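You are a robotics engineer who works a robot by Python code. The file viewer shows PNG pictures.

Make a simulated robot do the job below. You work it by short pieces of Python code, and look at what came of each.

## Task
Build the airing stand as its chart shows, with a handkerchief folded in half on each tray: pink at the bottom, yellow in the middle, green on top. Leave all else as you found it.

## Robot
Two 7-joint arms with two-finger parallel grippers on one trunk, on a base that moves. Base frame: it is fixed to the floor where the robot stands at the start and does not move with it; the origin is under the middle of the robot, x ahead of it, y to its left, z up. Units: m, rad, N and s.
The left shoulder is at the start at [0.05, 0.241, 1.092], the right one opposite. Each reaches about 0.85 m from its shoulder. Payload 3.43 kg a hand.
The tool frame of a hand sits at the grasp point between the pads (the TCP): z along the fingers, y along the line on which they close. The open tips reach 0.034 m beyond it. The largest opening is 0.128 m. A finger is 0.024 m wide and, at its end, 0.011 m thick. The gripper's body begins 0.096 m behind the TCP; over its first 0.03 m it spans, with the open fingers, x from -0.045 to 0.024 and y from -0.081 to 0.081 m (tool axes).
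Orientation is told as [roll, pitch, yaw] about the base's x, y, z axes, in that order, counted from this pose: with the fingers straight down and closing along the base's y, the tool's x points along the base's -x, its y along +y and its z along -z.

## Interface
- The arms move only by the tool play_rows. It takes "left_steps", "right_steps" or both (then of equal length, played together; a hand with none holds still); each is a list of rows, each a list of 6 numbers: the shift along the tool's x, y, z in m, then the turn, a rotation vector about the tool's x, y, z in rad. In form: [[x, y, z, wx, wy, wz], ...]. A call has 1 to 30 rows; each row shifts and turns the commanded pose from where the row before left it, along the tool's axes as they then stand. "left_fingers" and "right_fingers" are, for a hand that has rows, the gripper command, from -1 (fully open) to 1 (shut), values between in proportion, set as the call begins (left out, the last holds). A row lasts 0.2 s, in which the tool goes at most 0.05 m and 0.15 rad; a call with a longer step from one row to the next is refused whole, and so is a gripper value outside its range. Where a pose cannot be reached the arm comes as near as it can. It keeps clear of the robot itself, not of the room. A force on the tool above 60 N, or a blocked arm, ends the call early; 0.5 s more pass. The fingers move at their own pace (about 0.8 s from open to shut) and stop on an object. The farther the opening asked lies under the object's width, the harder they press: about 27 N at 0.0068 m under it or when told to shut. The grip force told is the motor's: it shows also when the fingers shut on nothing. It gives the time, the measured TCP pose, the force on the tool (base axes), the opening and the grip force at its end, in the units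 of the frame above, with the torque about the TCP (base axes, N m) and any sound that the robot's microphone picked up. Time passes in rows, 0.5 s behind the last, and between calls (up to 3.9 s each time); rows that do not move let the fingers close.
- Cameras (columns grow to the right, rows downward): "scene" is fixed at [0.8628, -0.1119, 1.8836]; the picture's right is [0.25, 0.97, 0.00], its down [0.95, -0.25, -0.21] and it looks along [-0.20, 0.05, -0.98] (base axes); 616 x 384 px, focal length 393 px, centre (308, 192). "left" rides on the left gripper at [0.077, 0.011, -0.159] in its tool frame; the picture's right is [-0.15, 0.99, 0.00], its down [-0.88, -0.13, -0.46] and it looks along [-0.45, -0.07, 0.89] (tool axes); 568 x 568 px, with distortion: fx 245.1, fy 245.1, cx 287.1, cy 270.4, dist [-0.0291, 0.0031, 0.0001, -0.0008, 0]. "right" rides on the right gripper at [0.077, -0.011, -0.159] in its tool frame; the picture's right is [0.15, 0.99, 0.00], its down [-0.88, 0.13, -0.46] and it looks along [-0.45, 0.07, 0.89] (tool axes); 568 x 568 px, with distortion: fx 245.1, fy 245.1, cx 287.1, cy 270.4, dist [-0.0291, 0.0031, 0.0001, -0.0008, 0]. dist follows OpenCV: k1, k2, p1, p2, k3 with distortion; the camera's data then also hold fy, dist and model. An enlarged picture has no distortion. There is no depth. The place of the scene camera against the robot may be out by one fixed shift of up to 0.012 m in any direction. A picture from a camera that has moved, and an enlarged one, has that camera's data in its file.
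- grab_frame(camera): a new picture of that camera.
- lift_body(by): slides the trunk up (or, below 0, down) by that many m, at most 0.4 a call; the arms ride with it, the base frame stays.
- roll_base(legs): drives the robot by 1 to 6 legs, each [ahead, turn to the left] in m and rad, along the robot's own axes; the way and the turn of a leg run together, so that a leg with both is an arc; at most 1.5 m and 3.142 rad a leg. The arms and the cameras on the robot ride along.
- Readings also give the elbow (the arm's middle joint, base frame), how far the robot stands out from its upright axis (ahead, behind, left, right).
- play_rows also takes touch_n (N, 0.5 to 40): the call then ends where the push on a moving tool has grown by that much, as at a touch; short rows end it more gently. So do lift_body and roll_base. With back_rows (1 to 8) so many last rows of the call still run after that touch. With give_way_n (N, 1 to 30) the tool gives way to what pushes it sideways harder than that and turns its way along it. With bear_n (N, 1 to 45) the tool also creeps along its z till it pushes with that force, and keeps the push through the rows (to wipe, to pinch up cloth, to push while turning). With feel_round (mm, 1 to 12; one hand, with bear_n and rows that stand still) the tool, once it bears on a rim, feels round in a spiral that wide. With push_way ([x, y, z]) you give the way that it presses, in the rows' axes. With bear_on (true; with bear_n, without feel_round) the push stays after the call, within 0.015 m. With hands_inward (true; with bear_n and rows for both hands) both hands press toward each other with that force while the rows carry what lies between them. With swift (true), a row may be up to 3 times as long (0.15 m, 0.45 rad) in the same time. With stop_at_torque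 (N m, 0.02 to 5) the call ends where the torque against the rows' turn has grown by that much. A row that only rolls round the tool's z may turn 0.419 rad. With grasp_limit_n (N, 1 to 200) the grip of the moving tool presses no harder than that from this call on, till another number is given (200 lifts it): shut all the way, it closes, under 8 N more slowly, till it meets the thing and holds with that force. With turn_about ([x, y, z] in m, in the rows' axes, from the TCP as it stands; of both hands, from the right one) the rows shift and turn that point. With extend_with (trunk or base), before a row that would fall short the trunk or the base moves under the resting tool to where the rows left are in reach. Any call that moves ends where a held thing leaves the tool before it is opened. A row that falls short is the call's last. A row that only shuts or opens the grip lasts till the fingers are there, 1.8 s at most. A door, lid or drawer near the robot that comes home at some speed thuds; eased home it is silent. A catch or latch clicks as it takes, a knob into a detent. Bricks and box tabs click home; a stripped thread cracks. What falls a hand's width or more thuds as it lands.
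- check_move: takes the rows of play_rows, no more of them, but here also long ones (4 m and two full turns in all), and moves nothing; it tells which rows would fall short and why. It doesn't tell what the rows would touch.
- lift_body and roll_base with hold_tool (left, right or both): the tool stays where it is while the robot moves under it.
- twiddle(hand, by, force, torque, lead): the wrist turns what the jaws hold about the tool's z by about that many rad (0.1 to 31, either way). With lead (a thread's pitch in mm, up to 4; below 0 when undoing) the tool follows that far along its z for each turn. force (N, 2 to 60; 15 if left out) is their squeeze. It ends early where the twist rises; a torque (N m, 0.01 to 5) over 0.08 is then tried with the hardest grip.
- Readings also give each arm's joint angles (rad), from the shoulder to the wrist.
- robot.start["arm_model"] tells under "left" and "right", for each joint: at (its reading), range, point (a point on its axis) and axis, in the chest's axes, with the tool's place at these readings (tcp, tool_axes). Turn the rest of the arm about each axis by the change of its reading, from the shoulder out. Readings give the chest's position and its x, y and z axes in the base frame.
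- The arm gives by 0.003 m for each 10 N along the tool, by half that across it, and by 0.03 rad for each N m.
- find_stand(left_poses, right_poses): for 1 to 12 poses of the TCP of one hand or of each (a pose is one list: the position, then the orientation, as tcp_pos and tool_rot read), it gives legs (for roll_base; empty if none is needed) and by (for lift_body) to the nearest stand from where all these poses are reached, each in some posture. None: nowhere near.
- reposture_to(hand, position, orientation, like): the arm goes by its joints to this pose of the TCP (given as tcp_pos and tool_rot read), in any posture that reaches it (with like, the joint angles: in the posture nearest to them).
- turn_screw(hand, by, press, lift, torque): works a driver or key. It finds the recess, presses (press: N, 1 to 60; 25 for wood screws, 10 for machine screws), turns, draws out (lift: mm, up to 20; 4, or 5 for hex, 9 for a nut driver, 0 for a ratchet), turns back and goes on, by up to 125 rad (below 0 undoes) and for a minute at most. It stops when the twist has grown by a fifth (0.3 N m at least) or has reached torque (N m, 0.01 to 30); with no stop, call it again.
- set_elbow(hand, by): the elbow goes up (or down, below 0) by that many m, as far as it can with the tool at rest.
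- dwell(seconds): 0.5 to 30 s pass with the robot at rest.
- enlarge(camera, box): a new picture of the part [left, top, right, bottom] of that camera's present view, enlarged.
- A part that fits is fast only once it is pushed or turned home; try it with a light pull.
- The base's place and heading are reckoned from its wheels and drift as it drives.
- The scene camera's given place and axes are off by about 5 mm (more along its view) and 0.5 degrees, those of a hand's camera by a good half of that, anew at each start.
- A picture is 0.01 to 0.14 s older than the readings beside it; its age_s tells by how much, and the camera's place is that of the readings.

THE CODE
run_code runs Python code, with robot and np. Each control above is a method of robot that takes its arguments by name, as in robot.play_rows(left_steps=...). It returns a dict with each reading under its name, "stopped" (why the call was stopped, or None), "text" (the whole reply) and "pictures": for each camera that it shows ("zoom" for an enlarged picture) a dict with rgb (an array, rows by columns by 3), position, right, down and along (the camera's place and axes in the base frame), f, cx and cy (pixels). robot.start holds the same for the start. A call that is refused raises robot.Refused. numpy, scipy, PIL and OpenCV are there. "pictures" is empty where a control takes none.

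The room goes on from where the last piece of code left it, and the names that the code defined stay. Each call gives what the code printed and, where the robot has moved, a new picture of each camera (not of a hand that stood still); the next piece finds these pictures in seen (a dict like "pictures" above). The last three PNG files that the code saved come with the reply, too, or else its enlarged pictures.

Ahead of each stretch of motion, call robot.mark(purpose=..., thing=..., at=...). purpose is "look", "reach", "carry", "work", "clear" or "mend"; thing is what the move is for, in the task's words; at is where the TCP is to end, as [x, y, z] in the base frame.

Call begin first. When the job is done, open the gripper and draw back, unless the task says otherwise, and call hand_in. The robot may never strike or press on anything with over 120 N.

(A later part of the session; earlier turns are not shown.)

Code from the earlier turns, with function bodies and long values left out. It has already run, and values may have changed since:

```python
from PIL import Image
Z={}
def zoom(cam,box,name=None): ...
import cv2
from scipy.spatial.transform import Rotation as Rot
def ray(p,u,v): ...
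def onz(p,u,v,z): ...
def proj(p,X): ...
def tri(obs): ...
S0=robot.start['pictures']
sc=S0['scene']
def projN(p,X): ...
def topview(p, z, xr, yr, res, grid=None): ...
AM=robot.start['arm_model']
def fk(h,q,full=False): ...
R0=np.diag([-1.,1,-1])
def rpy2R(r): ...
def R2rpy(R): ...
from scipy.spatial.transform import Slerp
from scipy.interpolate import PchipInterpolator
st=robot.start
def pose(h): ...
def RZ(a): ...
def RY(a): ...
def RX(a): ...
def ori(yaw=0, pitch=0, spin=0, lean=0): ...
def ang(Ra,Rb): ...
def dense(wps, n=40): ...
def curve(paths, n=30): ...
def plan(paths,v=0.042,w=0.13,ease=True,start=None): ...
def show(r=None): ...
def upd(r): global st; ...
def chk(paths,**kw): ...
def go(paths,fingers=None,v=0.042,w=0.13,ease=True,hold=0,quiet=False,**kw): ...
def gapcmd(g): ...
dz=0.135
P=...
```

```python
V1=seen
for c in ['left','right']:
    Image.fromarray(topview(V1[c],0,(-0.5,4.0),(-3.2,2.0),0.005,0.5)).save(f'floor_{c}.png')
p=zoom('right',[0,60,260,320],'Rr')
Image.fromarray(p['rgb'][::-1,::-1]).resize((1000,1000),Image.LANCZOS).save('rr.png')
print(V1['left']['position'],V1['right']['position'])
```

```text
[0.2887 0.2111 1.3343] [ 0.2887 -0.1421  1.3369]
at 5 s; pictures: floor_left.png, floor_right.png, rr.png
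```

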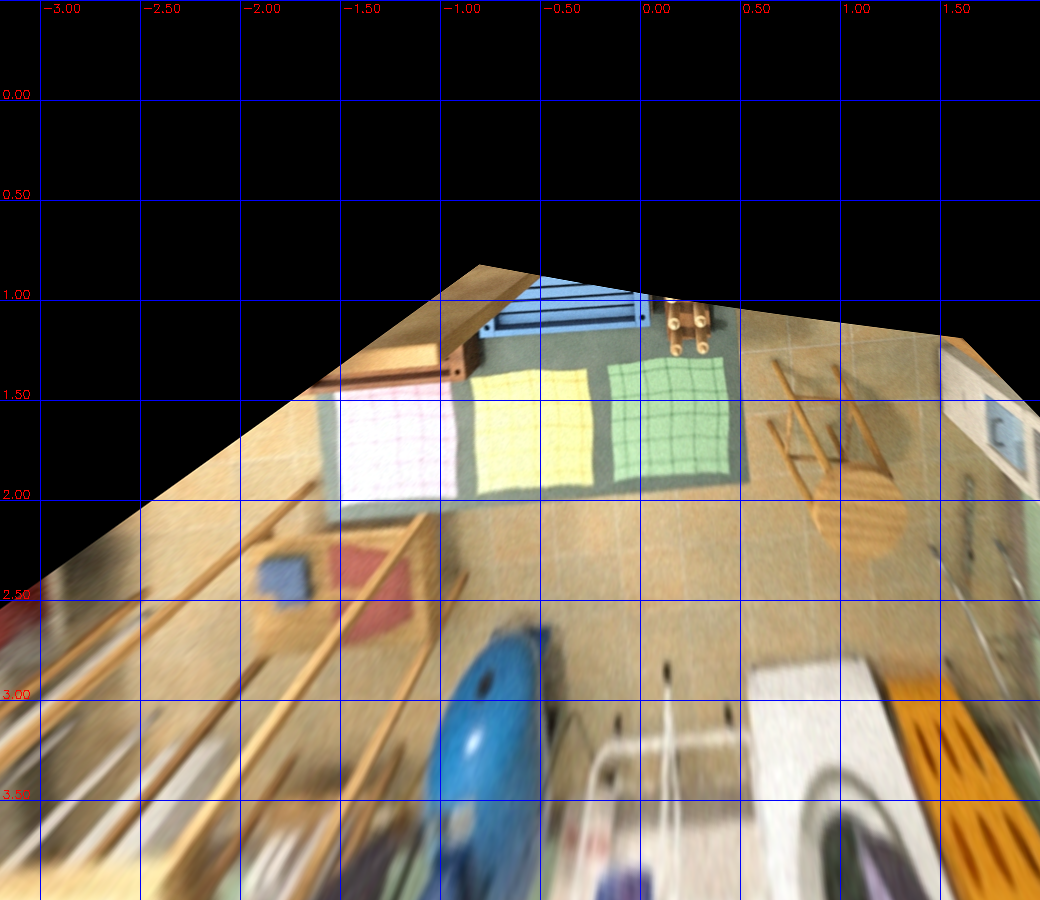

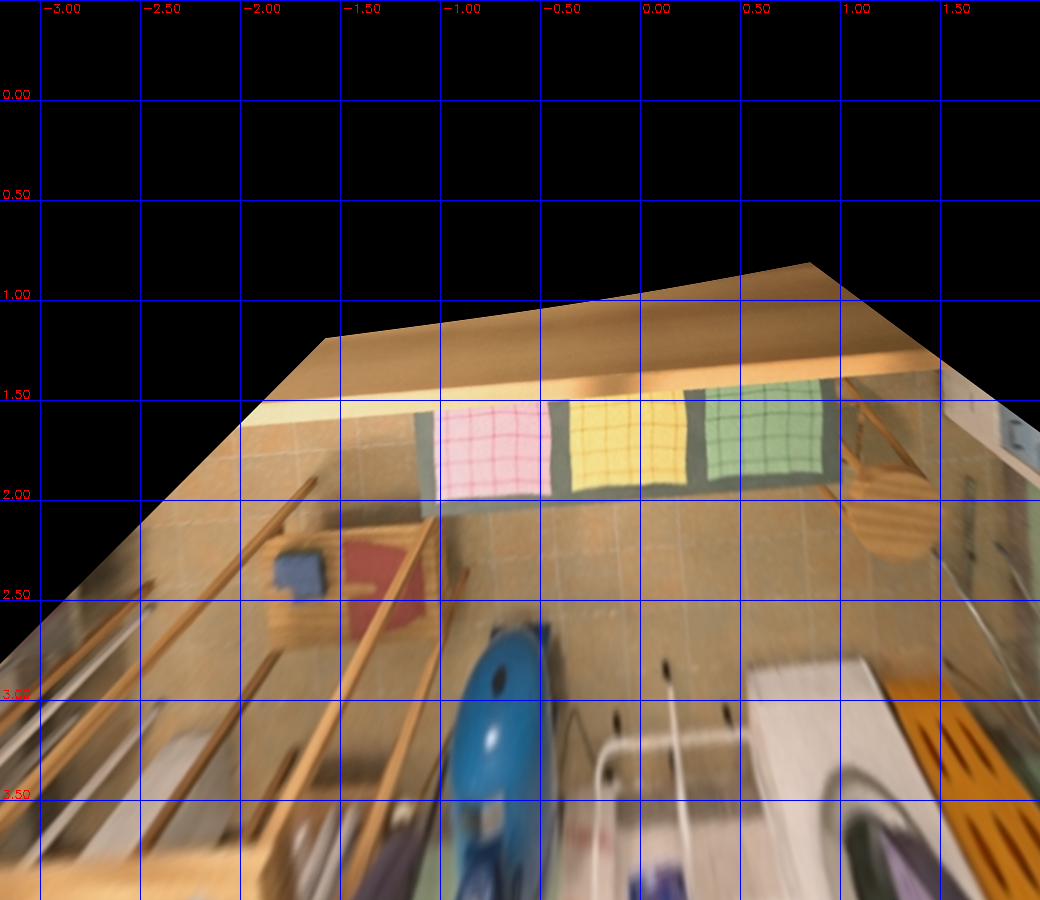

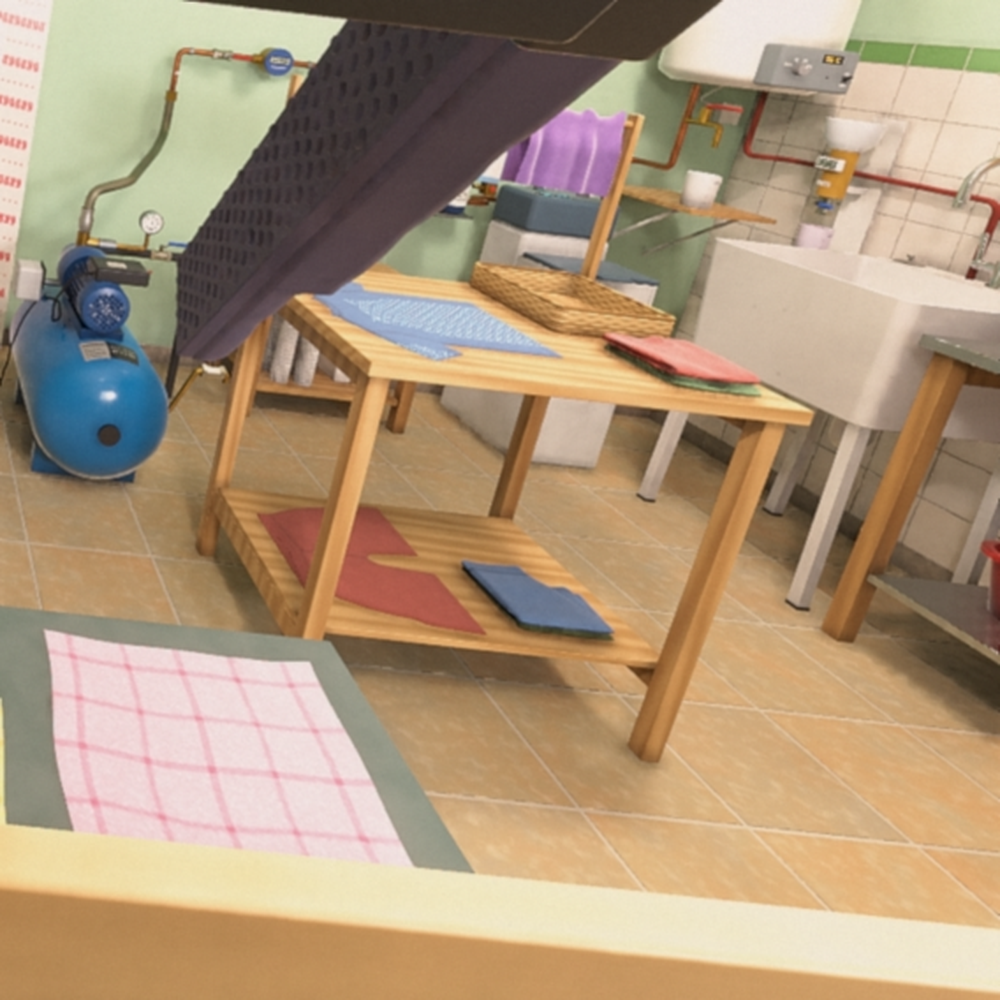

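```python
from scipy.optimize import least_squares, minimize
def chest():
    return np.array(st['chest position'],float), np.array(st['chest axes'],float).T
def ik(h,p,R,q0,extra=None,wq=0.02):
    # p,R in chest frame
    lo,hi=np.array(AM[h]['range']).T
    q0=np.clip(q0,lo+0.021,hi-0.021)
    def f(q):
        t,T,pts,_=fk(h,q,True)
        r=[(t-p)*10,Rot.from_matrix(T@R.T).as_rotvec()*3,(q-q0)*wq]
        if extra: r.append(np.atleast_1d(extra(q,pts)))
        return np.concatenate(r)
    s=least_squares(f,q0,bounds=(lo+0.02,hi-0.02),max_nfev=60)
    t,T,pts,_=fk(h,s.x,True)
    return s.x,np.linalg.norm(t-p),ang(T,R),pts
c,C=chest(); p,R=pose('right')
q=np.array(st['right_joint angles'])
for ez in [0.2,0.24,0.27,0.29]:
    q,e,ea,pts=ik('right',p-c,R,q,lambda q,pts:(pts[3][2]-ez)*3); print(ez,q,round(e,4),round(ea,3),pts[3])
p=zoom('left',[0,130,220,350],'Ll')
Image.fromarray(p['rgb'][::-1,::-1]).resize((1000,1000),Image.LANCZOS).save('ll.png')
p=zoom('scene',[0,0,240,150],'cab');Image.fromarray(p['rgb']).save('cab.png')
print(st['chest axes'])
```

```text
0.2 [ 2.4945  0.6806 -1.7588  2.1131 -1.6086  1.4171 -1.7133] 0.0 0.0 [ 0.2057 -0.4209  0.1998]
0.24 [ 2.7438  0.6128 -2.036   2.1131 -1.492   1.201  -1.7179] 0.0 0.0 [ 0.1605 -0.4048  0.2398]
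0.27 [ 2.934   0.5083 -2.253   2.1131 -1.3729  1.0053 -1.7483] 0.0 0.0 [ 0.1197 -0.3785  0.2698]
0.29 [ 2.9471  0.4929 -2.2695  2.1102 -1.3607  0.989  -1.7508] 0.0009 0.002 [ 0.1168 -0.3744  0.2726]
[[1.0, 0.0, 0.0002], [0.0, 1.0, 0.0], [-0.0002, 0.0, 1.0]]
at 5 s; pictures: ll.png, cab.png
```

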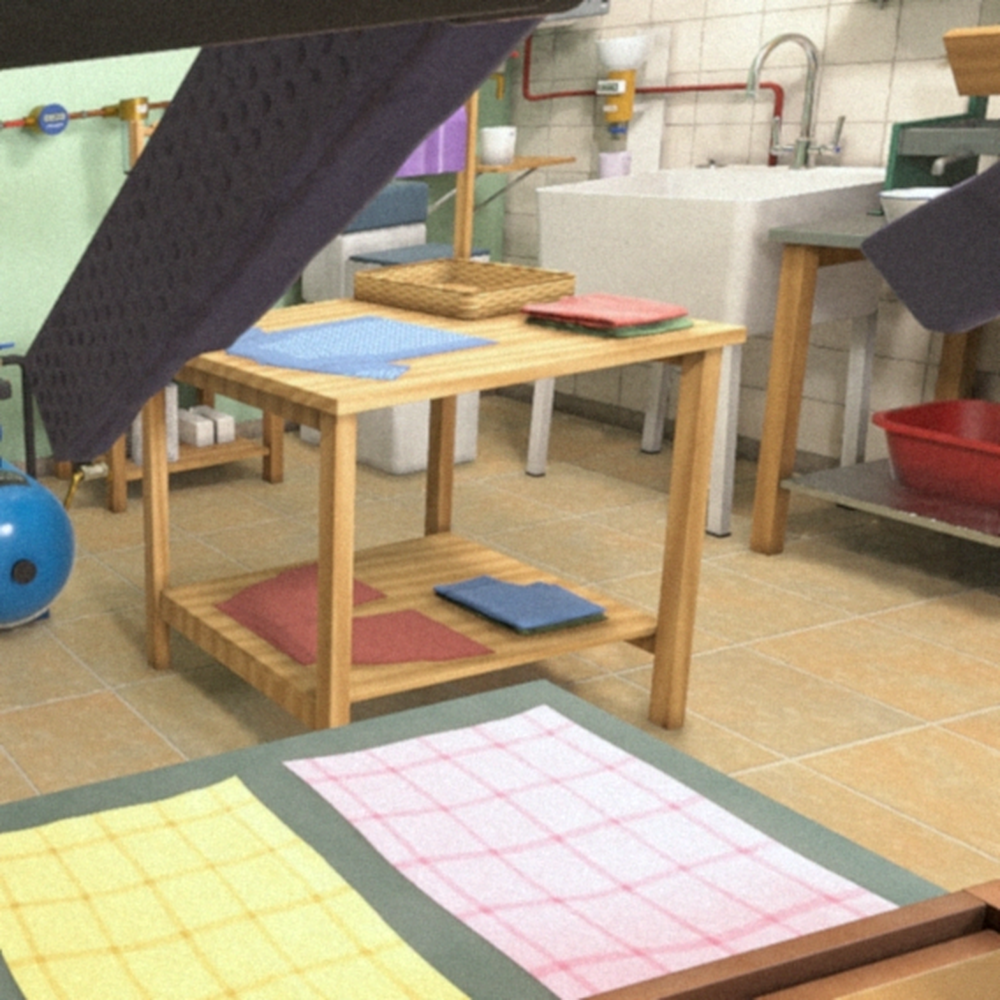

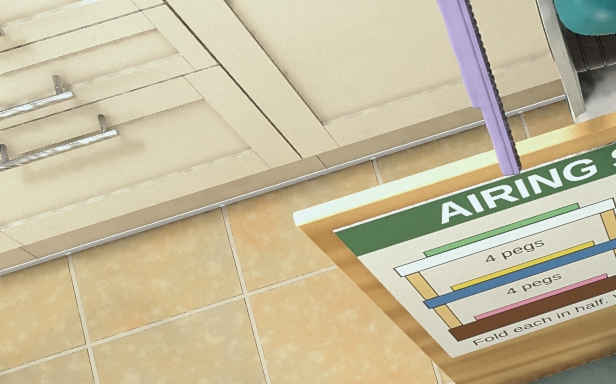

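```python
f=lambda x,y:(567.5-x*.568,567.5-y*.568)
for n,a,b in [('t2 near-left',(338,405),(372,365)),('t2 near-right',(745,330),(812,412)),('my corner',(540,681),(331,642)),('pink corner',(546,705),(311,661)),('pink corner2',(284,761),(44,629)),('t2 leg',(667,725),(645,757)),('t3 leg',(766,552),(840,638))]:
    print(n,tri([(Z['Ll'],*f(*a)),(Z['Rr'],*f(*b))]))
print('my corner z=.76',onz(Z['Ll'],*f(540,681),.76),onz(Z['Rr'],*f(331,642),.76))
print('pink',tri([(Z['Ll'],*f(546,705)),(Z['Rr'],*f(311,661)),(sc,174,379)]))
print('pink2',tri([(Z['Ll'],*f(284,761)),(Z['Rr'],*f(44,629)),(sc,264,348)]))
# cabinet face
for uv in [(0,275),(300,180),(560,98)]: print('kick',onz(Z['cab'],*uv,0))
for uv in [(35,247),(302,160),(555,78)]: print('door bottom @0.1',onz(Z['cab'],*uv,0.1))
```

```text
t2 near-left (array([ 1.8429, -0.9063,  0.7574]), [0.0022589507235405396, 0.002258950723540635])
t2 near-right (array([ 1.9231, -1.7143,  0.759 ]), [0.004038772814120937, 0.00403877281412049])
my corner (array([ 1.082 , -0.5601,  0.7503]), [0.002116486903047639, 0.002116486903047632])
pink corner (array([ 1.0369, -0.5233,  0.7597]), [0.0016884975737444198, 0.001688497573744272])
pink corner2 (array([ 1.0135, -0.2715,  0.765 ]), [0.0017021586175863057, 0.001702158617586557])
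t2 leg (array([ 1.9287, -1.6571, -0.0171]), [0.007933831211746728, 0.007933831211747221])
t3 leg (array([ 2.5264, -2.5612, -0.0543]), [0.010996308578807477, 0.010996308578806983])
my corner z=.76 [ 1.0723 -0.5494  0.76  ] [ 1.0653 -0.552   0.76  ]
pink (array([ 1.0287, -0.5189,  0.7656]), [0.003402094422644325, 0.0013804120428988066, 0.002530321417760196])
pink2 (array([ 1.0131, -0.2722,  0.7652]), [0.0019469601365700692, 0.0017356644483955545, 0.0013981868091906579])
kick [-0.3647 -1.4261  0.    ]
kick [-0.4188 -0.8109  0.    ]
kick [-0.4669 -0.2557  0.    ]
door bottom @0.1 [-0.3404 -1.2861  0.1   ]
door bottom @0.1 [-0.3923 -0.7633  0.1   ]
door bottom @0.1 [-0.4424 -0.2484  0.1   ]
at 5 s; pictures: none, as the robot has not moved
```

```python
robot.mark(purpose='clear',thing='right arm in, away from the cabinets',at=[0.46,-0.01,1.29])
go({'right':[((0.46,-0.01,1.29),ori(0,0.87))]})
if st['stands out'][3]<0.43:
    robot.mark(purpose='reach',thing='the front of the table, for the pink handkerchief',at=[0.03,-0.46,1.29])
    upd(robot.roll_base(legs=[[0.02,-1.496]])); show()
```

```text
t 6.3 stopped None base [0.0001, -0.0009, 0.005] chest z 1.2282 out [0.49, 0.28, 0.54, 0.36]
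  left [0.4594, 0.1993, 1.2906] [-0.002, -0.873, 0.0] F [-0.9, 0.5, -1.6] M [-0.25, 0.01, -0.4] gap 0.1279 0.1 q [2.283, 0.932, -1.525, 2.185, -1.695, 1.557, -1.89] el [0.201, 0.478, 1.36]
  right [0.4602, -0.0096, 1.2893] [0.003, -0.874, -0.007] F [-1.5, 0.3, 3.2] M [-0.15, 0.32, 0.22] gap 0.1279 0.1 q [2.267, 0.284, -1.52, 1.892, -1.731, 1.627, -1.539] el [0.282, -0.309, 1.423]
   right joints allow a turn about the tool's z of [4.538, -1.396]
t 10.3 stopped None base [0.0126, -0.0118, -1.495] chest z 1.2282 out [0.49, 0.28, 0.54, 0.36]
  left [0.2483, -0.4554, 1.2903] [-0.002, -0.871, -1.492] F [0.1, 0.4, -0.3] M [0.18, 0.17, -0.32] gap 0.1279 0.0 q [2.281, 0.932, -1.524, 2.185, -1.696, 1.557, -1.89] el [0.506, -0.176, 1.36]
  right [0.0391, -0.4718, 1.2892] [0.003, -0.874, -1.497] F [-0.5, 1.3, 3.4] M [0.37, -0.06, 0.3] gap 0.1279 0.1 q [2.267, 0.29, -1.518, 1.895, -1.733, 1.625, -1.541] el [-0.274, -0.317, 1.423]
at 10 s; pictures: scene, right, left
```

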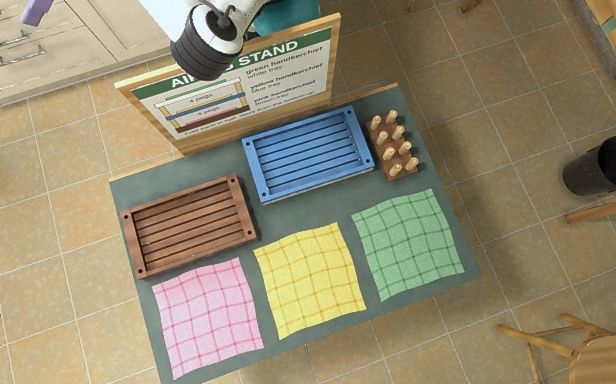

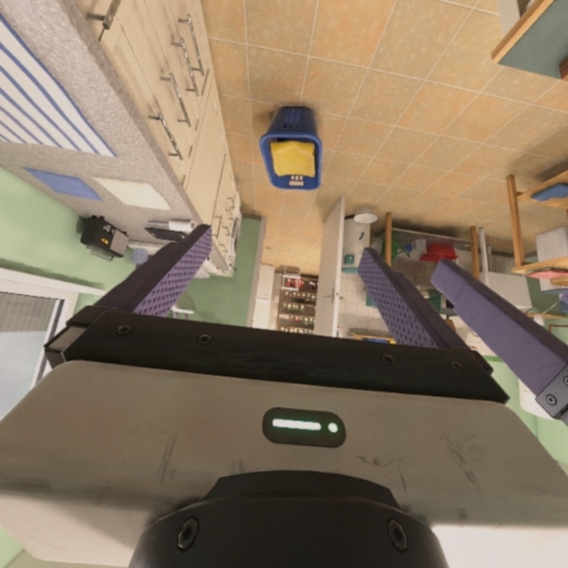

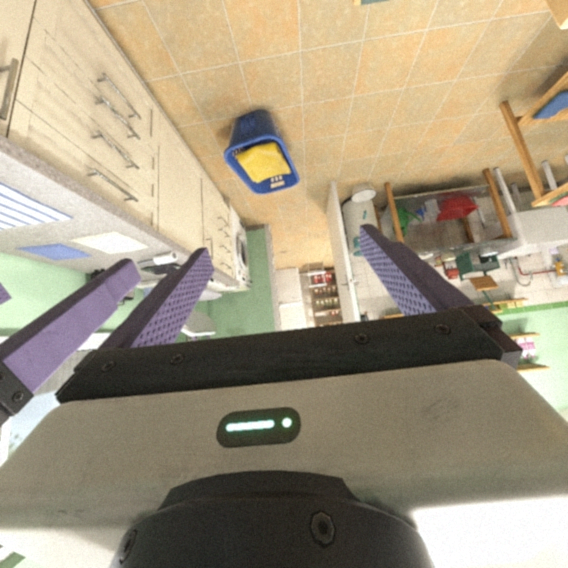

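```python
V2=seen
Image.fromarray(topview(V2['right'],0,(-1,3),(-3.5,0.5),0.005,0.5)).save('floor_right.png')
print('basket rim',tri([(V2['right'],265,140),(V2['left'],225,153)]),tri([(V2['right'],318,140),(V2['left'],277,135)]))
print('basket foot',onz(V2['right'],280,106,0),onz(V2['right'],308,107,0))
TH=0.08
def uv2xy(u,v,z=None):
    p=RZ(TH)@np.array([u,v,z or 0]); return p if z is not None else p[:2]
def xy2uv(p): return RZ(-TH)@np.r_[p[0],p[1],p[2] if len(p)>2 else 0]
for n,b in [('pink',[140,245,280,384]),('yel',[240,210,380,350]),('grn',[340,175,480,315])]: zoom('scene',b,n)
for p in [(0.5713,-0.5664),(0.5456,-0.2526),(0.7033,-0.2389),(0.7305,-0.5526),(0.4576,-0.1829),(0.4383,0.1241),(0.5944,0.1346),(0.6137,-0.1731)]: print(xy2uv(p))
for uv in [(233,79),(302,54),(262,146),(331,122),(291,214),(361,189),(320,285),(392,259)]: print('peg',onz(Z['pegs'],*uv,0.848),xy2uv(onz(Z['pegs'],*uv,0.848)))
```

```text
basket rim (array([-0.02  , -1.4781,  0.3355]), [0.004254041379835741, 0.004254041379835824]) (array([ 0.2876, -1.5069,  0.2281]), [0.006192169578685836, 0.006192169578685701])
basket foot [ 0.0363 -1.5611  0.    ] [ 0.2071 -1.5204  0.    ]
[ 0.5242 -0.6102  0.    ]
[ 0.5237 -0.2954  0.    ]
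[ 0.682  -0.2943  0.    ]
[ 0.684  -0.6092  0.    ]
[ 0.4415 -0.2189  0.    ]
[0.4468 0.0887 0.    ]
[0.6033 0.0867 0.    ]
[ 0.5979 -0.2216  0.    ]
peg [0.4919 0.1875 0.848 ] [0.5053 0.1476 0.848 ]
peg [0.4867 0.2367 0.848 ] [0.504 0.197 0.848]
peg [0.5413 0.1922 0.848 ] [0.555  0.1483 0.848 ]
peg [0.537  0.2408 0.848 ] [0.5545 0.1971 0.848 ]
peg [0.5905 0.1966 0.848 ] [0.6044 0.1488 0.848 ]
peg [0.5859 0.2456 0.848 ] [0.6036 0.198  0.848 ]
peg [0.6408 0.2004 0.848 ] [0.6548 0.1486 0.848 ]
peg [0.636  0.2504 0.848 ] [0.654  0.1988 0.848 ]
at 10 s; pictures: floor_right.png
```

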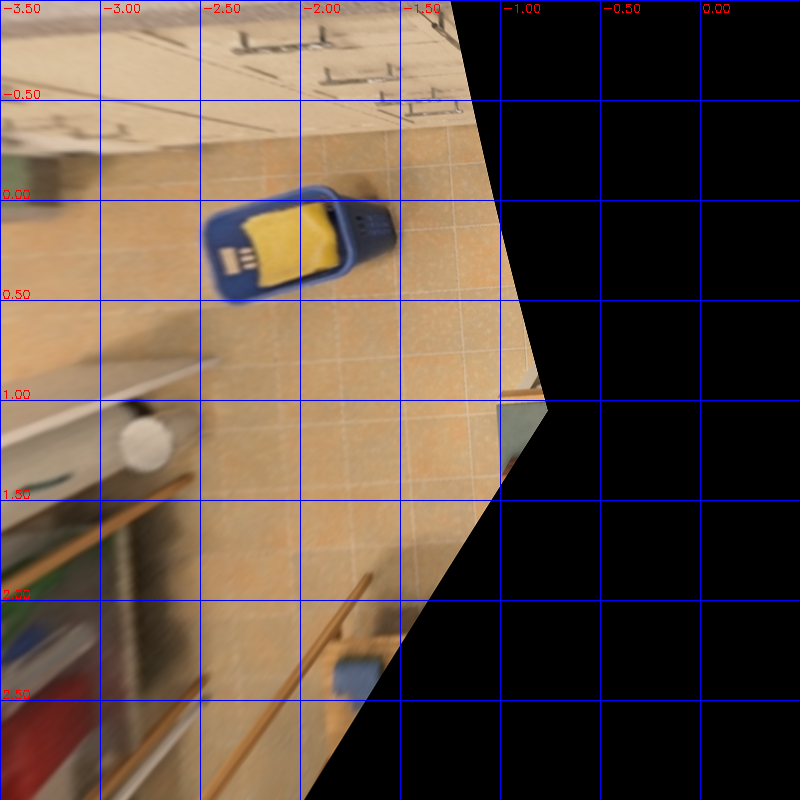

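```python
robot.mark(purpose='reach',thing='the front of the table, for the pink handkerchief',at=[1.40,-0.06,1.29])
upd(robot.roll_base(legs=[[0.60,0],[0.66,1.575],[0.55,0],[0.628,1.571]])); show()
print(xy2uv(st['robot x, y, heading'][:2]))
```

```text
t 24.4 stopped None base [1.4171, -0.5312, 1.668] chest z 1.2281 out [0.49, 0.28, 0.54, 0.36]
  left [1.1738, -0.0953, 1.2903] [-0.002, -0.871, 1.667] F [-0.1, -0.9, -1.2] M [0.01, -0.18, -0.45] gap 0.1279 0.1 q [2.279, 0.934, -1.522, 2.185, -1.696, 1.559, -1.892] el [0.921, -0.379, 1.359]
  right [1.3826, -0.0751, 1.289] [0.003, -0.874, 1.662] F [-0.4, -1.2, 2.8] M [-0.13, -0.1, 0.25] gap 0.1279 0.0 q [2.265, 0.29, -1.518, 1.897, -1.733, 1.627, -1.541] el [1.699, -0.224, 1.423]
   cut short leg 2, 4
[ 1.3701 -0.6427  0.    ]
at 24 s; pictures: scene, right, left
```

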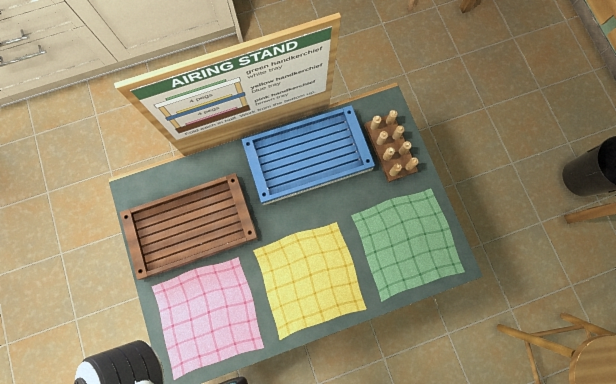

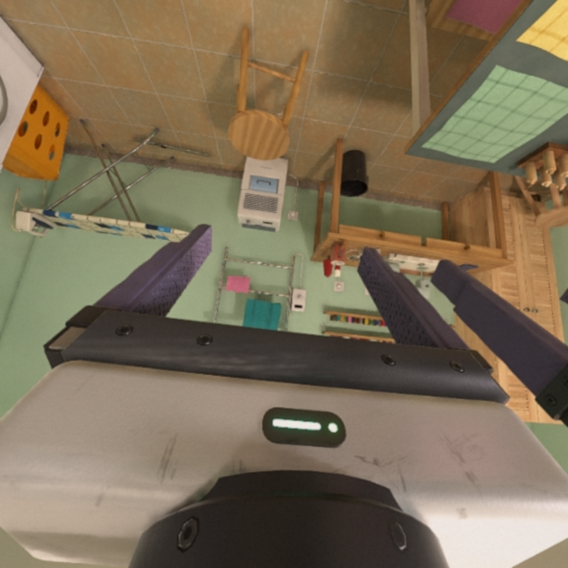

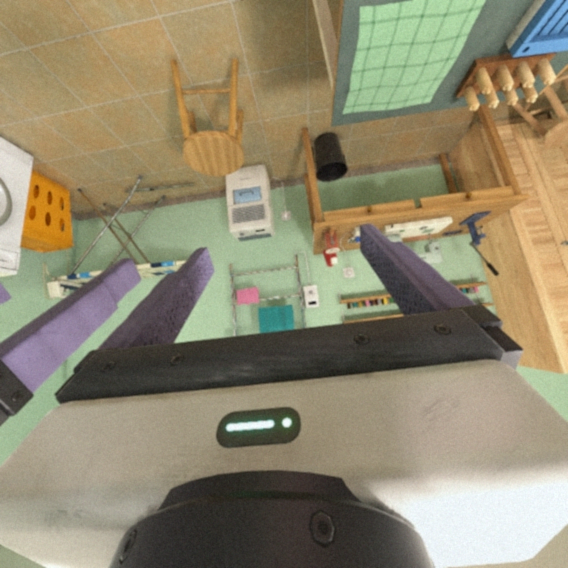

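```python
print(st['text'][-700:])
V3=seen
for n,s_,l_,r_ in [('green FL',(464,272),(343,113),(421,146)),('green BL',(431,189),(431,102),(494,163)),('green FR',(382,302),(360,6),(497,65)),('tbl FL',(483,278),(333,124),(404,153))]:
    print(n,onz(sc,*s_,.762),onz(V3['left'],*l_,.762),onz(V3['right'],*r_,.762))
p=zoom('right',[380,0,568,188],'Rf')
p=zoom('left',[300,0,568,200],'Lf')
```

```text
left_joint angles: [2.279, 0.934, -1.522, 2.185, -1.696, 1.559, -1.892]
left_elbow: [0.921, -0.379, 1.359]
right_tcp_pos: [1.3826, -0.0751, 1.289]
right_tool_rot: [0.003, -0.874, 1.662]
right_contact_force: [-0.4, -1.2, 2.8]
right_moment: [-0.13, -0.1, 0.25]
right_finger_gap: 0.1279
right_finger_force: 0.0
right_joint angles: [2.265, 0.29, -1.518, 1.897, -1.733, 1.627, -1.541]
right_elbow: [1.699, -0.224, 1.423]
trunk travel left (down, up): [-0.399, 0.002]
robot x, y, heading: [1.4171, -0.5312, 1.668]
stands out: [0.49, 0.28, 0.54, 0.36]
chest position: [1.4164, -0.5339, 1.2281]
chest axes: [[-0.0954, 0.9954, -0.0001], [-0.9954, -0.0954, -0.0001], [-0.0001, 0.0001, 1.0]]
cut short: leg 2, 4
green FL [0.9608 0.3133 0.762 ] [0.9542 0.2992 0.762 ] [0.9548 0.3015 0.762 ]
green BL [0.7114 0.2999 0.762 ] [0.7026 0.2846 0.762 ] [0.6994 0.2892 0.762 ]
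green FR [0.9798 0.0678 0.762 ] [0.9747 0.0549 0.762 ] [0.9684 0.0565 0.762 ]
tbl FL [0.9898 0.359  0.762 ] [0.9764 0.336  0.762 ] [0.9823 0.3438 0.762 ]
at 24 s; pictures: 028_zoom.png, 029_zoom.png
```

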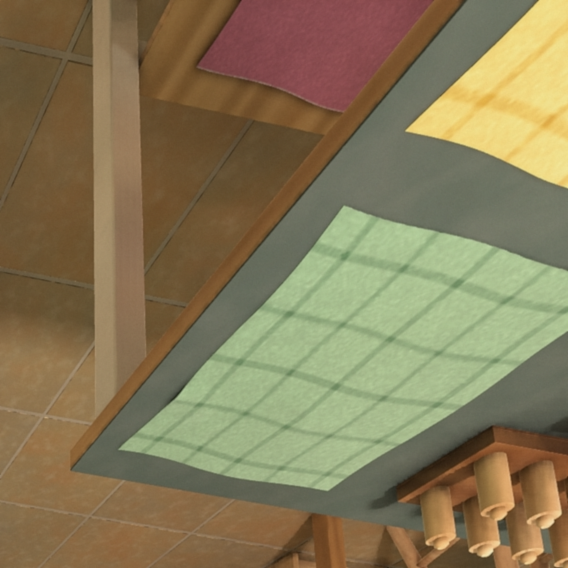

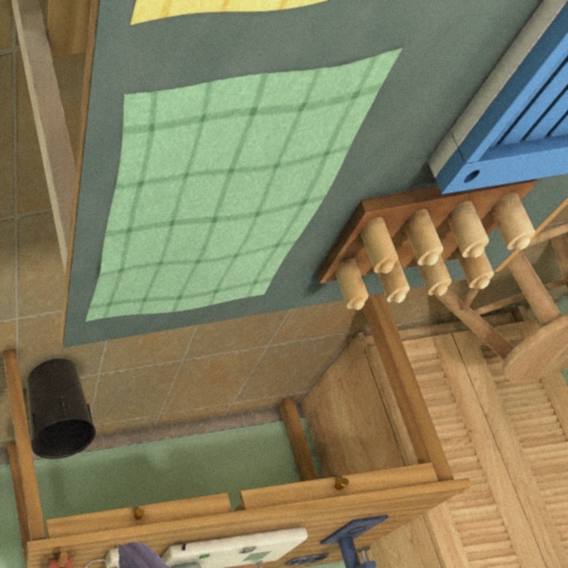

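```python
def world2chest(U,V,dl,cz,p,R):
    H=RZ(np.pi+dl); return H.T@(np.array(p)-[U,V,cz]), H.T@R
def trypose(h,U,V,dl,cz,p,R,q0=None):
    pc,Rc=world2chest(U,V,dl,cz,p,R)
    best=None
    lo,hi=np.array(AM[h]['range']).T
    for q0 in [[1.3,0.5,-1.0,1.2,-0.8,1.2,-1.0],[1.3,0.5,-1.0,1.2,-0.8,1.2,1.0],[1.6,1.0,-1.3,1.0,-1.3,1.2,-2.0]]:
        q,e,ea,pts=ik(h,pc,Rc,np.array(q0),lambda q,pts:np.maximum(0,0.3-np.minimum(q-lo,hi-q))*0.2)
        m=np.minimum(q-lo,hi-q).min()
        if best is None or (e+ea*.1-m*.001)<best[0]: best=(e+ea*.1-m*.001,q,e,m,np.linalg.norm(pts[5]-pts[1]))
    return 'err %.3f margin %.2f wd %.3f q %s'%(best[2],best[3],best[4],np.round(best[1],2))
PI=np.pi
U,V=1.25,-0.29
d=np.radians
def cl(h,lean=0): return ori(PI,lean,spin=(PI/2 if h=='left' else -PI/2))
print(cl('left'),cl('right'))
for n,h,dl,cz,p,R in [
 ('pink','left',5,1.08,(0.857,-0.58,0.79),cl('left')),('pink','right',5,1.08,(0.857,-0.37,0.79),cl('right')),
 ('far','left',5,1.08,(0.555,-0.557,0.905),cl('left',.5)),('far','right',5,1.08,(0.555,-0.347,0.905),cl('right',.5)),
 ('end','left',5,1.08,(0.67,-0.557,0.8),cl('left',.7)),('end','right',5,1.08,(0.67,-0.347,0.8),cl('right',.7)),
 ('traypick','left',-8,1.04,(0.54,-0.22,0.815),ori(PI,.75)),('traypick','right',-8,1.04,(0.54,0.088,0.815),ori(PI,.75)),
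 ('trayplace','left',-8,1.04,(0.62,-0.61,0.87),ori(PI,.75)),('trayplace','right',-8,1.04,(0.62,-0.30,0.87),ori(PI,.75)),
 ('trayplace','left',5,1.04,(0.62,-0.61,0.87),ori(PI,.75)),('trayplace','right',5,1.04,(0.62,-0.30,0.87),ori(PI,.75)),
 ('yel','left',-8,1.04,(0.857,-0.285,0.79),cl('left')),('yel','right',-8,1.04,(0.857,-0.075,0.79),cl('right')),
 ('grn','left',-35,1.04,(0.857,0.01,0.79),cl('left')),('grn','right',-35,1.04,(0.857,0.22,0.79),cl('right')),
 ('pegfar','right',48,1.06,(0.505,0.197,0.835),ori(PI-d(40),.52)),('pegnear','right',48,1.06,(0.655,0.197,0.835),ori(PI-d(40),.52)),
 ('holeFL','right',48,1.06,(0.524,-0.61,0.845),ori(PI+d(40),.52)),('holeNR','right',48,1.06,(0.683,-0.295,0.845),ori(PI+d(20),.52)),
 ('holeFL2','right',48,1.06,(0.524,-0.61,0.94),ori(PI+d(40),.52)),
 ]: print(n,h,trypose(h,U,V,d(dl),cz,p,R))
```

```text
[[ 0. -1.  0.]
 [-1. -0.  0.]
 [ 0.  0. -1.]] [[ 0.  1.  0.]
 [ 1. -0.  0.]
 [ 0.  0. -1.]]
pink left err 0.000 margin 0.42 wd 0.371 q [ 1.24  0.99 -1.34  1.97 -1.76  1.59  2.44]
pink right err 0.001 margin 0.02 wd 0.455 q [ 1.   -0.   -1.1   1.59 -2.19  1.97  2.98]
far left err 0.000 margin 0.80 wd 0.555 q [ 1.6   0.44 -1.5   1.   -1.83  1.21  2.07]
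far right err 0.000 margin 0.29 wd 0.590 q [ 1.68 -0.11 -1.7   0.66 -1.79  1.25  2.49]
end left err 0.000 margin 0.72 wd 0.412 q [ 1.17  0.84 -1.37  1.79  0.72 -1.1  -0.57]
end right err 0.000 margin 0.32 wd 0.472 q [ 0.74 -0.08 -0.83  1.51 -0.06 -1.63 -0.68]
traypick left err 0.000 margin 0.43 wd 0.558 q [ 1.58  0.03 -1.8   0.97 -2.16  1.1  -1.82]
traypick right err 0.000 margin 0.29 wd 0.552 q [ 1.54  0.6  -1.71  1.02 -1.8   0.72 -2.72]
trayplace left err 0.000 margin 0.65 wd 0.396 q [ 1.33  1.26 -1.27  1.86 -2.15  1.11 -2.31]
trayplace right err 0.000 margin 0.35 wd 0.520 q [ 1.7  -0.06 -1.74  1.24 -2.12  1.19 -1.82]
trayplace left err 0.000 margin 0.88 wd 0.447 q [ 1.47  0.88 -1.42  1.63  1.01 -1.07  0.77]
trayplace right err 0.000 margin 0.66 wd 0.468 q [ 1.76  0.26 -1.81  1.53 -2.14  1.27 -1.64]
yel left err 0.012 margin 0.02 wd 0.377 q [ 1.66  0.39 -1.71  1.95 -1.57  1.45 -2.98]
yel right err 0.000 margin 0.36 wd 0.379 q [ 1.42  0.72 -1.44  1.94 -1.66  1.64  2.64]
grn left err 0.000 margin 0.08 wd 0.515 q [ 1.57  0.09 -1.61  1.27 -1.56  1.53 -2.92]
grn right err 0.000 margin 0.48 wd 0.567 q [ 1.57  0.36 -1.64  0.9  -1.53  1.52  1.5 ]
pegfar right err 0.000 margin 0.57 wd 0.528 q [ 1.31  1.99 -1.56  1.19 -1.77  1.02 -2.28]
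pegnear right err 0.000 margin 0.14 wd 0.411 q [ 0.53  2.43 -1.65  1.8  -1.46  0.36 -2.02]
holeFL right err 0.000 margin 0.43 wd 0.562 q [ 1.59  0.58 -1.65  0.94 -1.79  1.07 -2.57]
holeNR right err 0.000 margin 0.12 wd 0.260 q [ 1.07  1.66 -1.13  2.39  1.05 -1.34  1.31]
holeFL2 right err 0.000 margin 0.36 wd 0.568 q [ 1.74  0.56 -1.61  0.89 -1.73  1.24 -2.64]
at 24 s; pictures: none, as the robot has not moved
```

```python
robot.mark(purpose='reach',thing='the front of the table, for the pink handkerchief',at=[0.81,-0.27,1.29])
upd(robot.roll_base(legs=[[0.222,0],[0.19,1.62]])); show()
print(xy2uv(st['robot x, y, heading'][:2]))
```

```text
t 30.1 stopped None base [1.2584, -0.2076, -2.985] chest z 1.2282 out [0.49, 0.28, 0.54, 0.36]
  left [0.8375, -0.4735, 1.2902] [-0.002, -0.871, -2.986] F [-0.1, -0.8, -1.5] M [0.29, -0.08, -0.37] gap 0.1279 0.0 q [2.278, 0.934, -1.52, 2.187, -1.696, 1.559, -1.89] el [1.135, -0.709, 1.359]
  right [0.8042, -0.2663, 1.2892] [0.004, -0.874, -2.99] F [0.6, -0.4, 2.4] M [0.21, -0.17, 0.11] gap 0.1279 0.0 q [2.265, 0.29, -1.518, 1.895, -1.733, 1.627, -1.541] el [0.934, 0.058, 1.423]
   cut short leg 2
[ 1.2378 -0.3075  0.    ]
at 30 s; pictures: scene, right, left
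```

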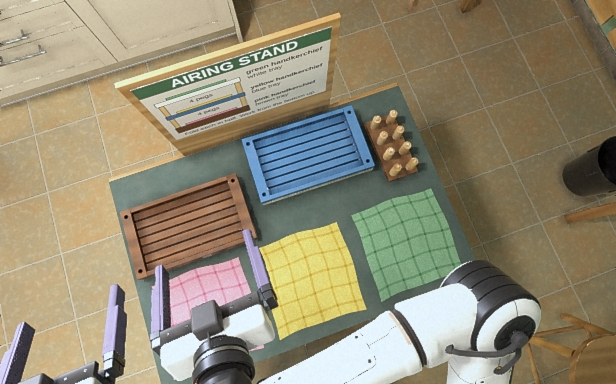

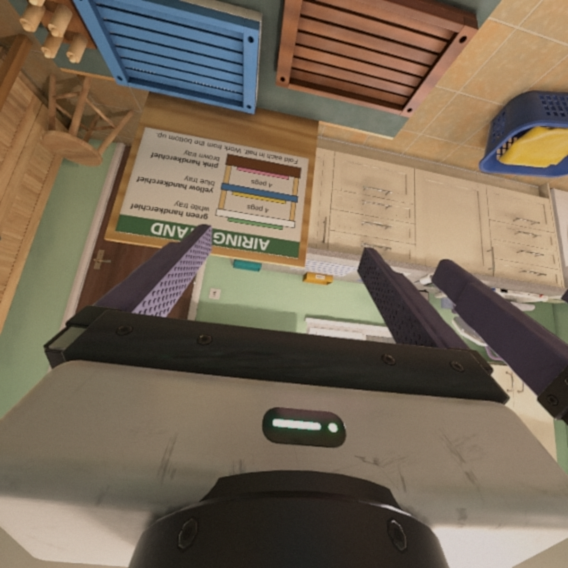

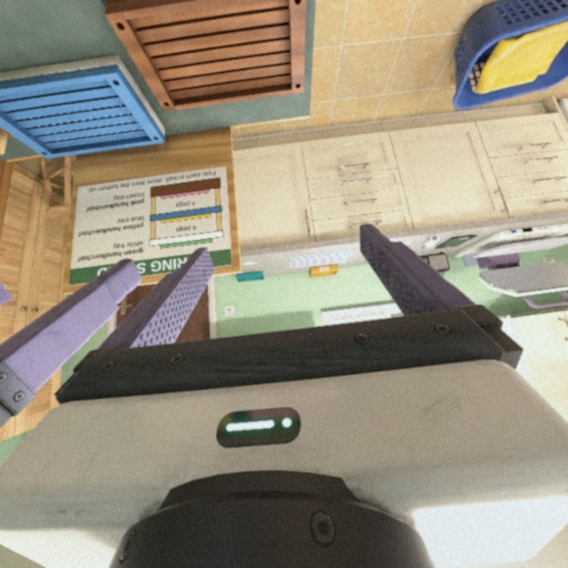

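```python
V4=seen
p=zoom('right',[100,80,330,290],'chartR'); Image.fromarray(p['rgb'][::-1,::-1]).resize((900,900),Image.LANCZOS).save('chart.png')
p=zoom('right',[270,0,490,140],'brR'); Image.fromarray(p['rgb']).resize((1136,1136),Image.CUBIC if hasattr(Image,'CUBIC') else Image.BICUBIC).save('brR.png')
p=zoom('left',[100,0,320,130],'brL'); Image.fromarray(p['rgb']).resize((1136,1136),Image.BICUBIC).save('brL.png')
zoom('right',[60,0,280,130],'blR');zoom('left',[0,30,180,170],'blL');
```

```text
at 30 s; pictures: chart.png, brR.png, brL.png
```

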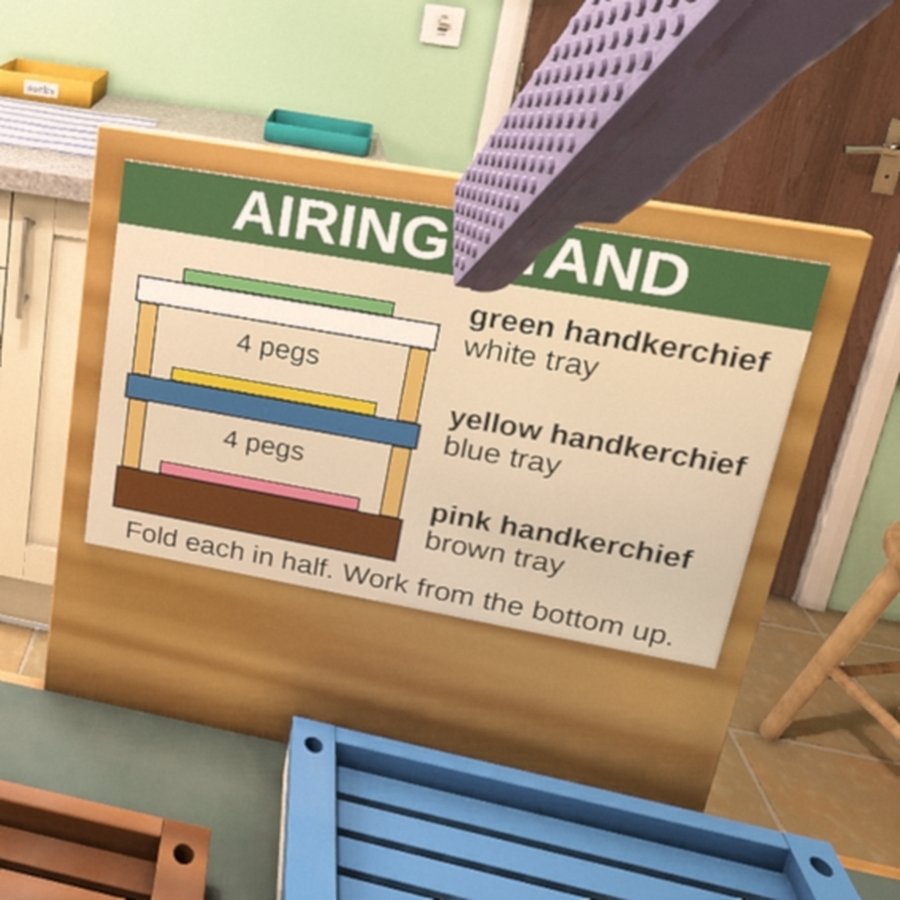

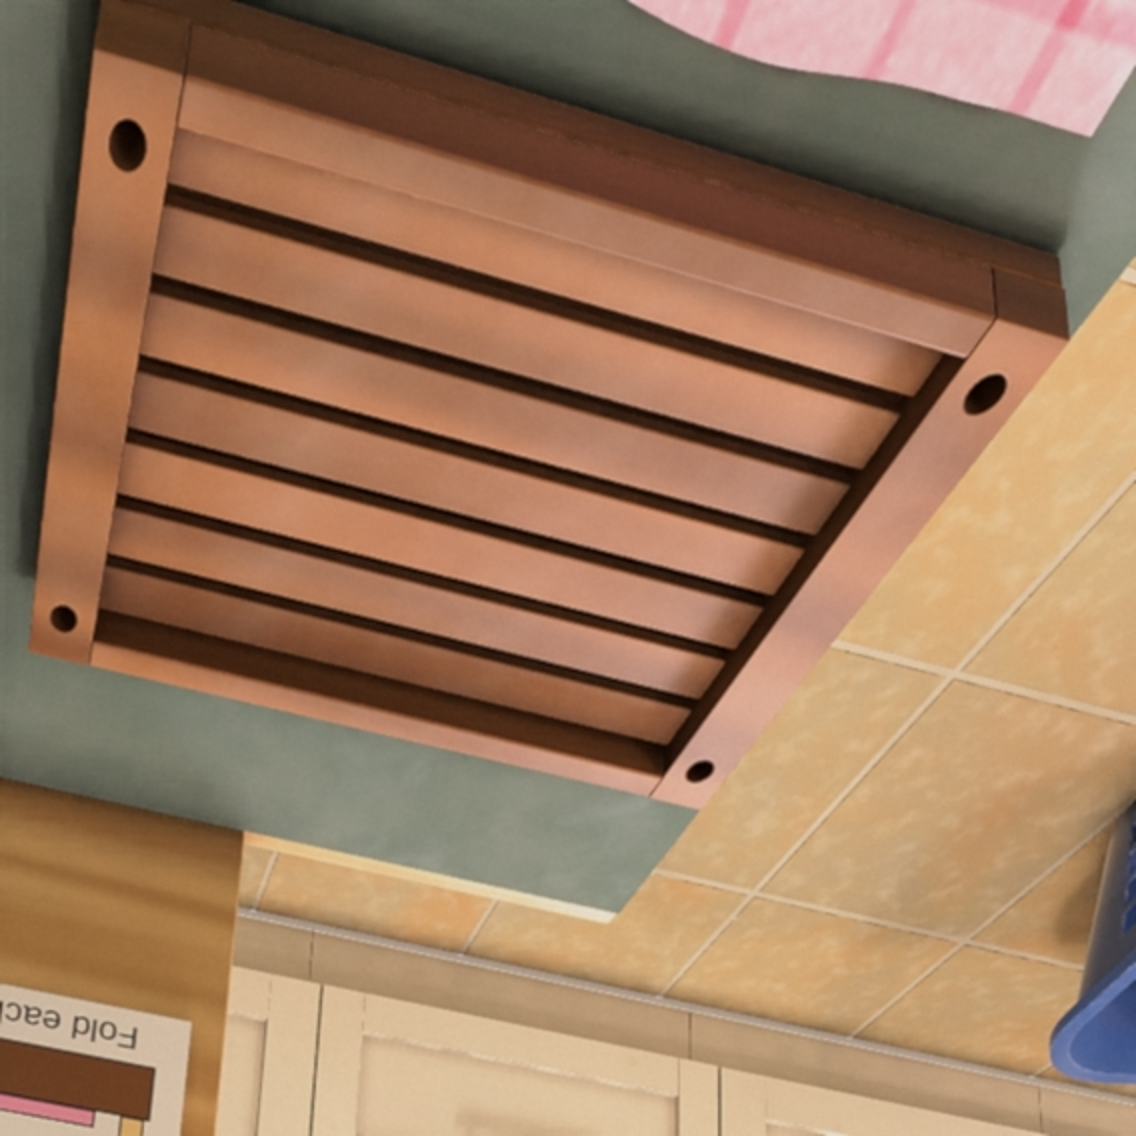

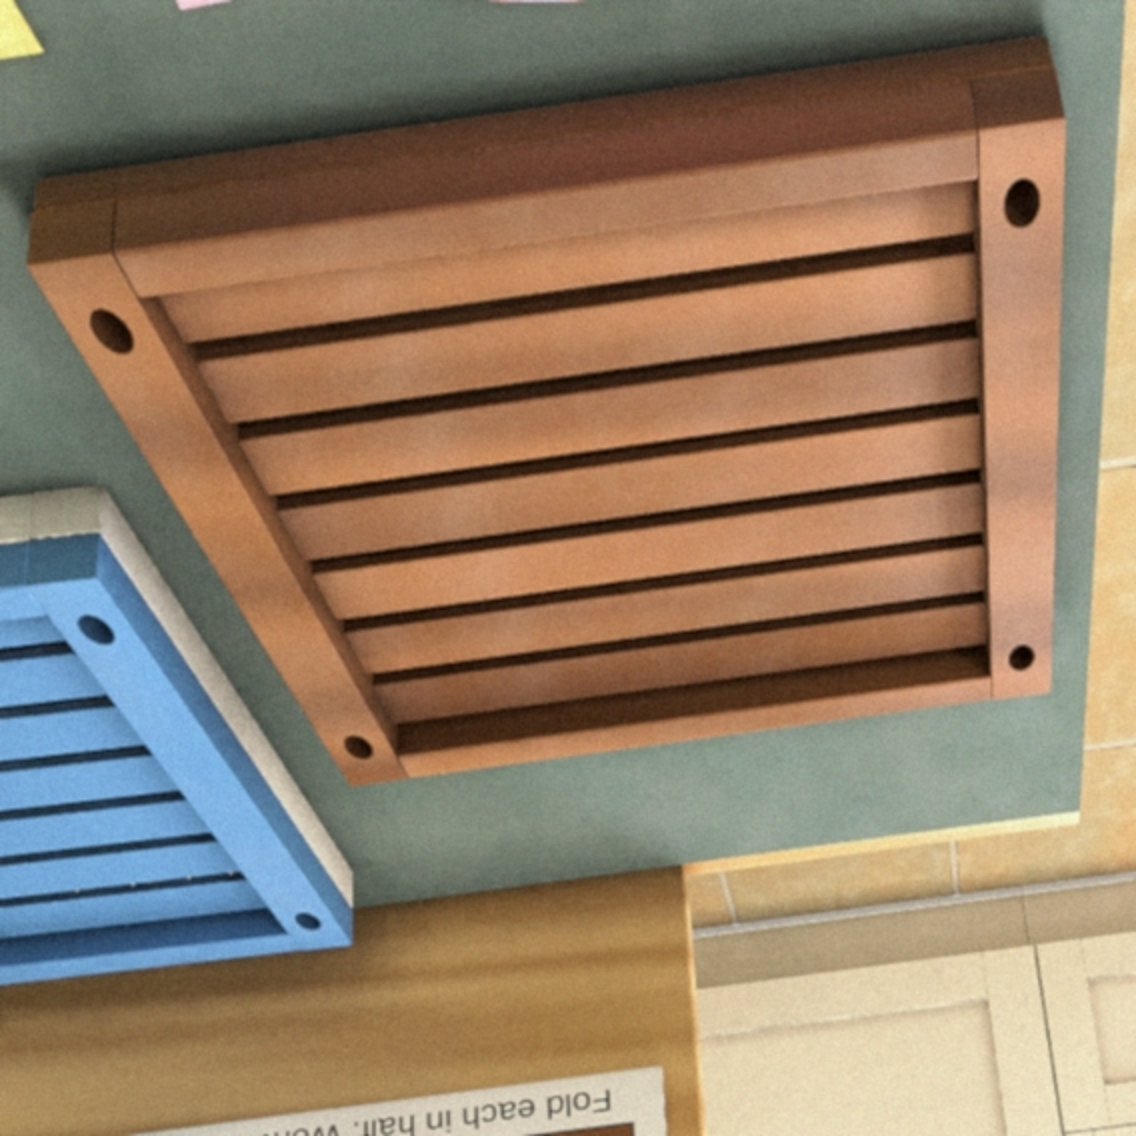

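```python
def blob(p,u,v,r=14,dark=True):
    g=cv2.GaussianBlur(p['rgb'].astype(np.float32).mean(2),(0,0),0.7)
    u0,v0=int(u),int(v); a=max(0,v0-r);b=max(0,u0-r)
    w=g[a:v0+r+1,b:u0+r+1]
    cv=g[v0-1:v0+2,u0-1:u0+2].mean(); bg=np.median(np.r_[w[0],w[-1],w[:,0],w[:,-1]])
    th=cv*0.4+bg*0.6
    m=((w<th) if dark else (w>th)).astype(np.uint8)
    n,lab=cv2.connectedComponents(m); l=lab[v0-a,u0-b]
    cs,_=cv2.findContours((lab==l).astype(np.uint8),cv2.RETR_EXTERNAL,cv2.CHAIN_APPROX_NONE)
    mm=np.zeros_like(m); cv2.fillPoly(mm,[cv2.convexHull(cs[0])],1)
    ys,xs=np.nonzero(mm)
    return xs.mean()+b+.5,ys.mean()+a+.5,len(xs)
H={}
for n,r_,l_,s_ in [('NR',(128,145),(112,331),(491,207)),('NL',(985,394),(1022,202),(155,326)),('FL',(700,771),(1021,657),(111,159)),('FR',(63,618),(358,746),(439,48))]:
    a=blob(Z['brR'],r_[0]/2,r_[1]/2,18);b=blob(Z['brL'],l_[0]/2,l_[1]/2,18);c=blob(Z['brown'],*s_,r=10)
    X,e=tri([(Z['brR'],*a[:2]),(Z['brL'],*b[:2])]); H[n]=X
    print(n,X,np.round(e,4),'scene',onz(Z['brown'],*c[:2],X[2]), 'dia',np.sqrt(c[2]/np.pi)*2/Z['brown']['f']*1.1)
print([np.linalg.norm(H[a]-H[b]) for a,b in [('NR','NL'),('FR','FL'),('NR','FR'),('NL','FL')]])
for n,r_,l_ in [('NL top',(1068,336),(1065,119)),('NL bottom',(1058,252),(1046,38)),('FL top',(700,809),(1050,692)),('FR top',(30,651),(349,785)),('FL inner top',(664,775),(990,675)),('FL inner floor',(667,745),(986,647)),('table corner',(617,912),(1080,812)),('NL inner top',(964,357),(977,180)),('NR top',(97,47),(28,263))]:
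    print(n,tri([(Z['brR'],r_[0]/2,r_[1]/2),(Z['brL'],l_[0]/2,l_[1]/2)]))
```

```text
NR [ 0.7027 -0.2526  0.8146] [0.0002 0.0002] scene [ 0.7082 -0.2352  0.8146] dia 0.012290136231624487
NL [ 0.7332 -0.5515  0.8146] [0.0007 0.0007] scene [ 0.7343 -0.5402  0.8146] dia 0.012877705956100808
FL [ 0.5803 -0.5678  0.8121] [0.0006 0.0006] scene [ 0.5793 -0.5546  0.8121] dia 0.012290136231624487
FR [ 0.5497 -0.2677  0.8125] [0.0003 0.0003] scene [ 0.5536 -0.2487  0.8125] dia 0.01171818511358575
[np.float64(0.3004283481885262), np.float64(0.3016518587606996), np.float64(0.15382231662173804), np.float64(0.15380333117203313)]
NL top (array([ 0.7519, -0.5633,  0.8117]), [0.0001953985768641795, 0.00019539857686421428])
NL bottom (array([ 0.7521, -0.562 ,  0.7747]), [1.740629008862065e-05, 1.740629008876325e-05])
FL top (array([ 0.5624, -0.5831,  0.8106]), [0.0006018209173943109, 0.0006018209173943204])
FR top (array([ 0.5327, -0.2564,  0.8149]), [0.00014672218004166014, 0.00014672218004141695])
FL inner top (array([ 0.5731, -0.554 ,  0.8124]), [0.00044860841170119654, 0.0004486084117012676])
FL inner floor (array([ 0.5753, -0.5536,  0.7982]), [7.066381536146293e-05, 7.066381536135168e-05])
table corner (array([ 0.4525, -0.6202,  0.7652]), [6.563750688450904e-06, 6.563750688671799e-06])
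NL inner top (array([ 0.7383, -0.5365,  0.8131]), [0.00046530596627370195, 0.00046530596627379])
NR top (array([ 0.7202, -0.2379,  0.8147]), [0.0002481815931683798, 0.00024818159316852676])
at 30 s; pictures: none, as the robot has not moved
```

```python
def T(u,v,z): return uv2xy(u,v,z)
FW=PI+TH   # heading straight into the table
def cl(h,lean=0,out=True,yaw=0,tilt=0):
    s=(PI/2 if h=='left' else -PI/2)*(1 if out else -1)
    return ori(FW+yaw,lean,spin=s,lean=tilt)
dz=0.14
for out in [True,False]:
    P={}
    for h,v0,v1 in [('left',-0.595,-0.572),('right',-0.38,-0.357)]:
        P[h]=[(T(0.855,v0,0.95+dz),cl(h,0,out)),(T(0.855,v0,0.80+dz),cl(h,0,out)),(T(0.83,v0,0.98+dz),cl(h,0,out)),(T(0.55,v1,0.93+dz),cl(h,0.5,out)),(T(0.66,v1,0.83+dz),cl(h,0.65,out))]
    print(out); chk(P)
```

```text
True
34 rows: left hand would fall short: row 7, 8, 9, 10, 11, 12, 13, 14, 15, 16, 17, 18, 19, 20, 21, 22, 23, 24, 25, 26, 27 (row 7: joint 6, 7 at its end (1 is at the shoulder); short by 0.01 m and 0.087 rad; another posture of the arm reaches the last pose; with extend_with the robot looks for a place from which the rows are in reach)
right hand would fall short: row 12, 13, 14, 15, 16, 17, 18, 19, 20, 21, 22, 23, 24, 25, 26, 27 (row 12: joint 7 at its end (1 is at the shoulder); short by 0.032 m and 0.087 rad; another posture of the arm reaches the last pose; with extend_with the robot looks for a place from which the rows are in reach)
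False
34 rows: every row is in reach
at 30 s; pictures: scene
```

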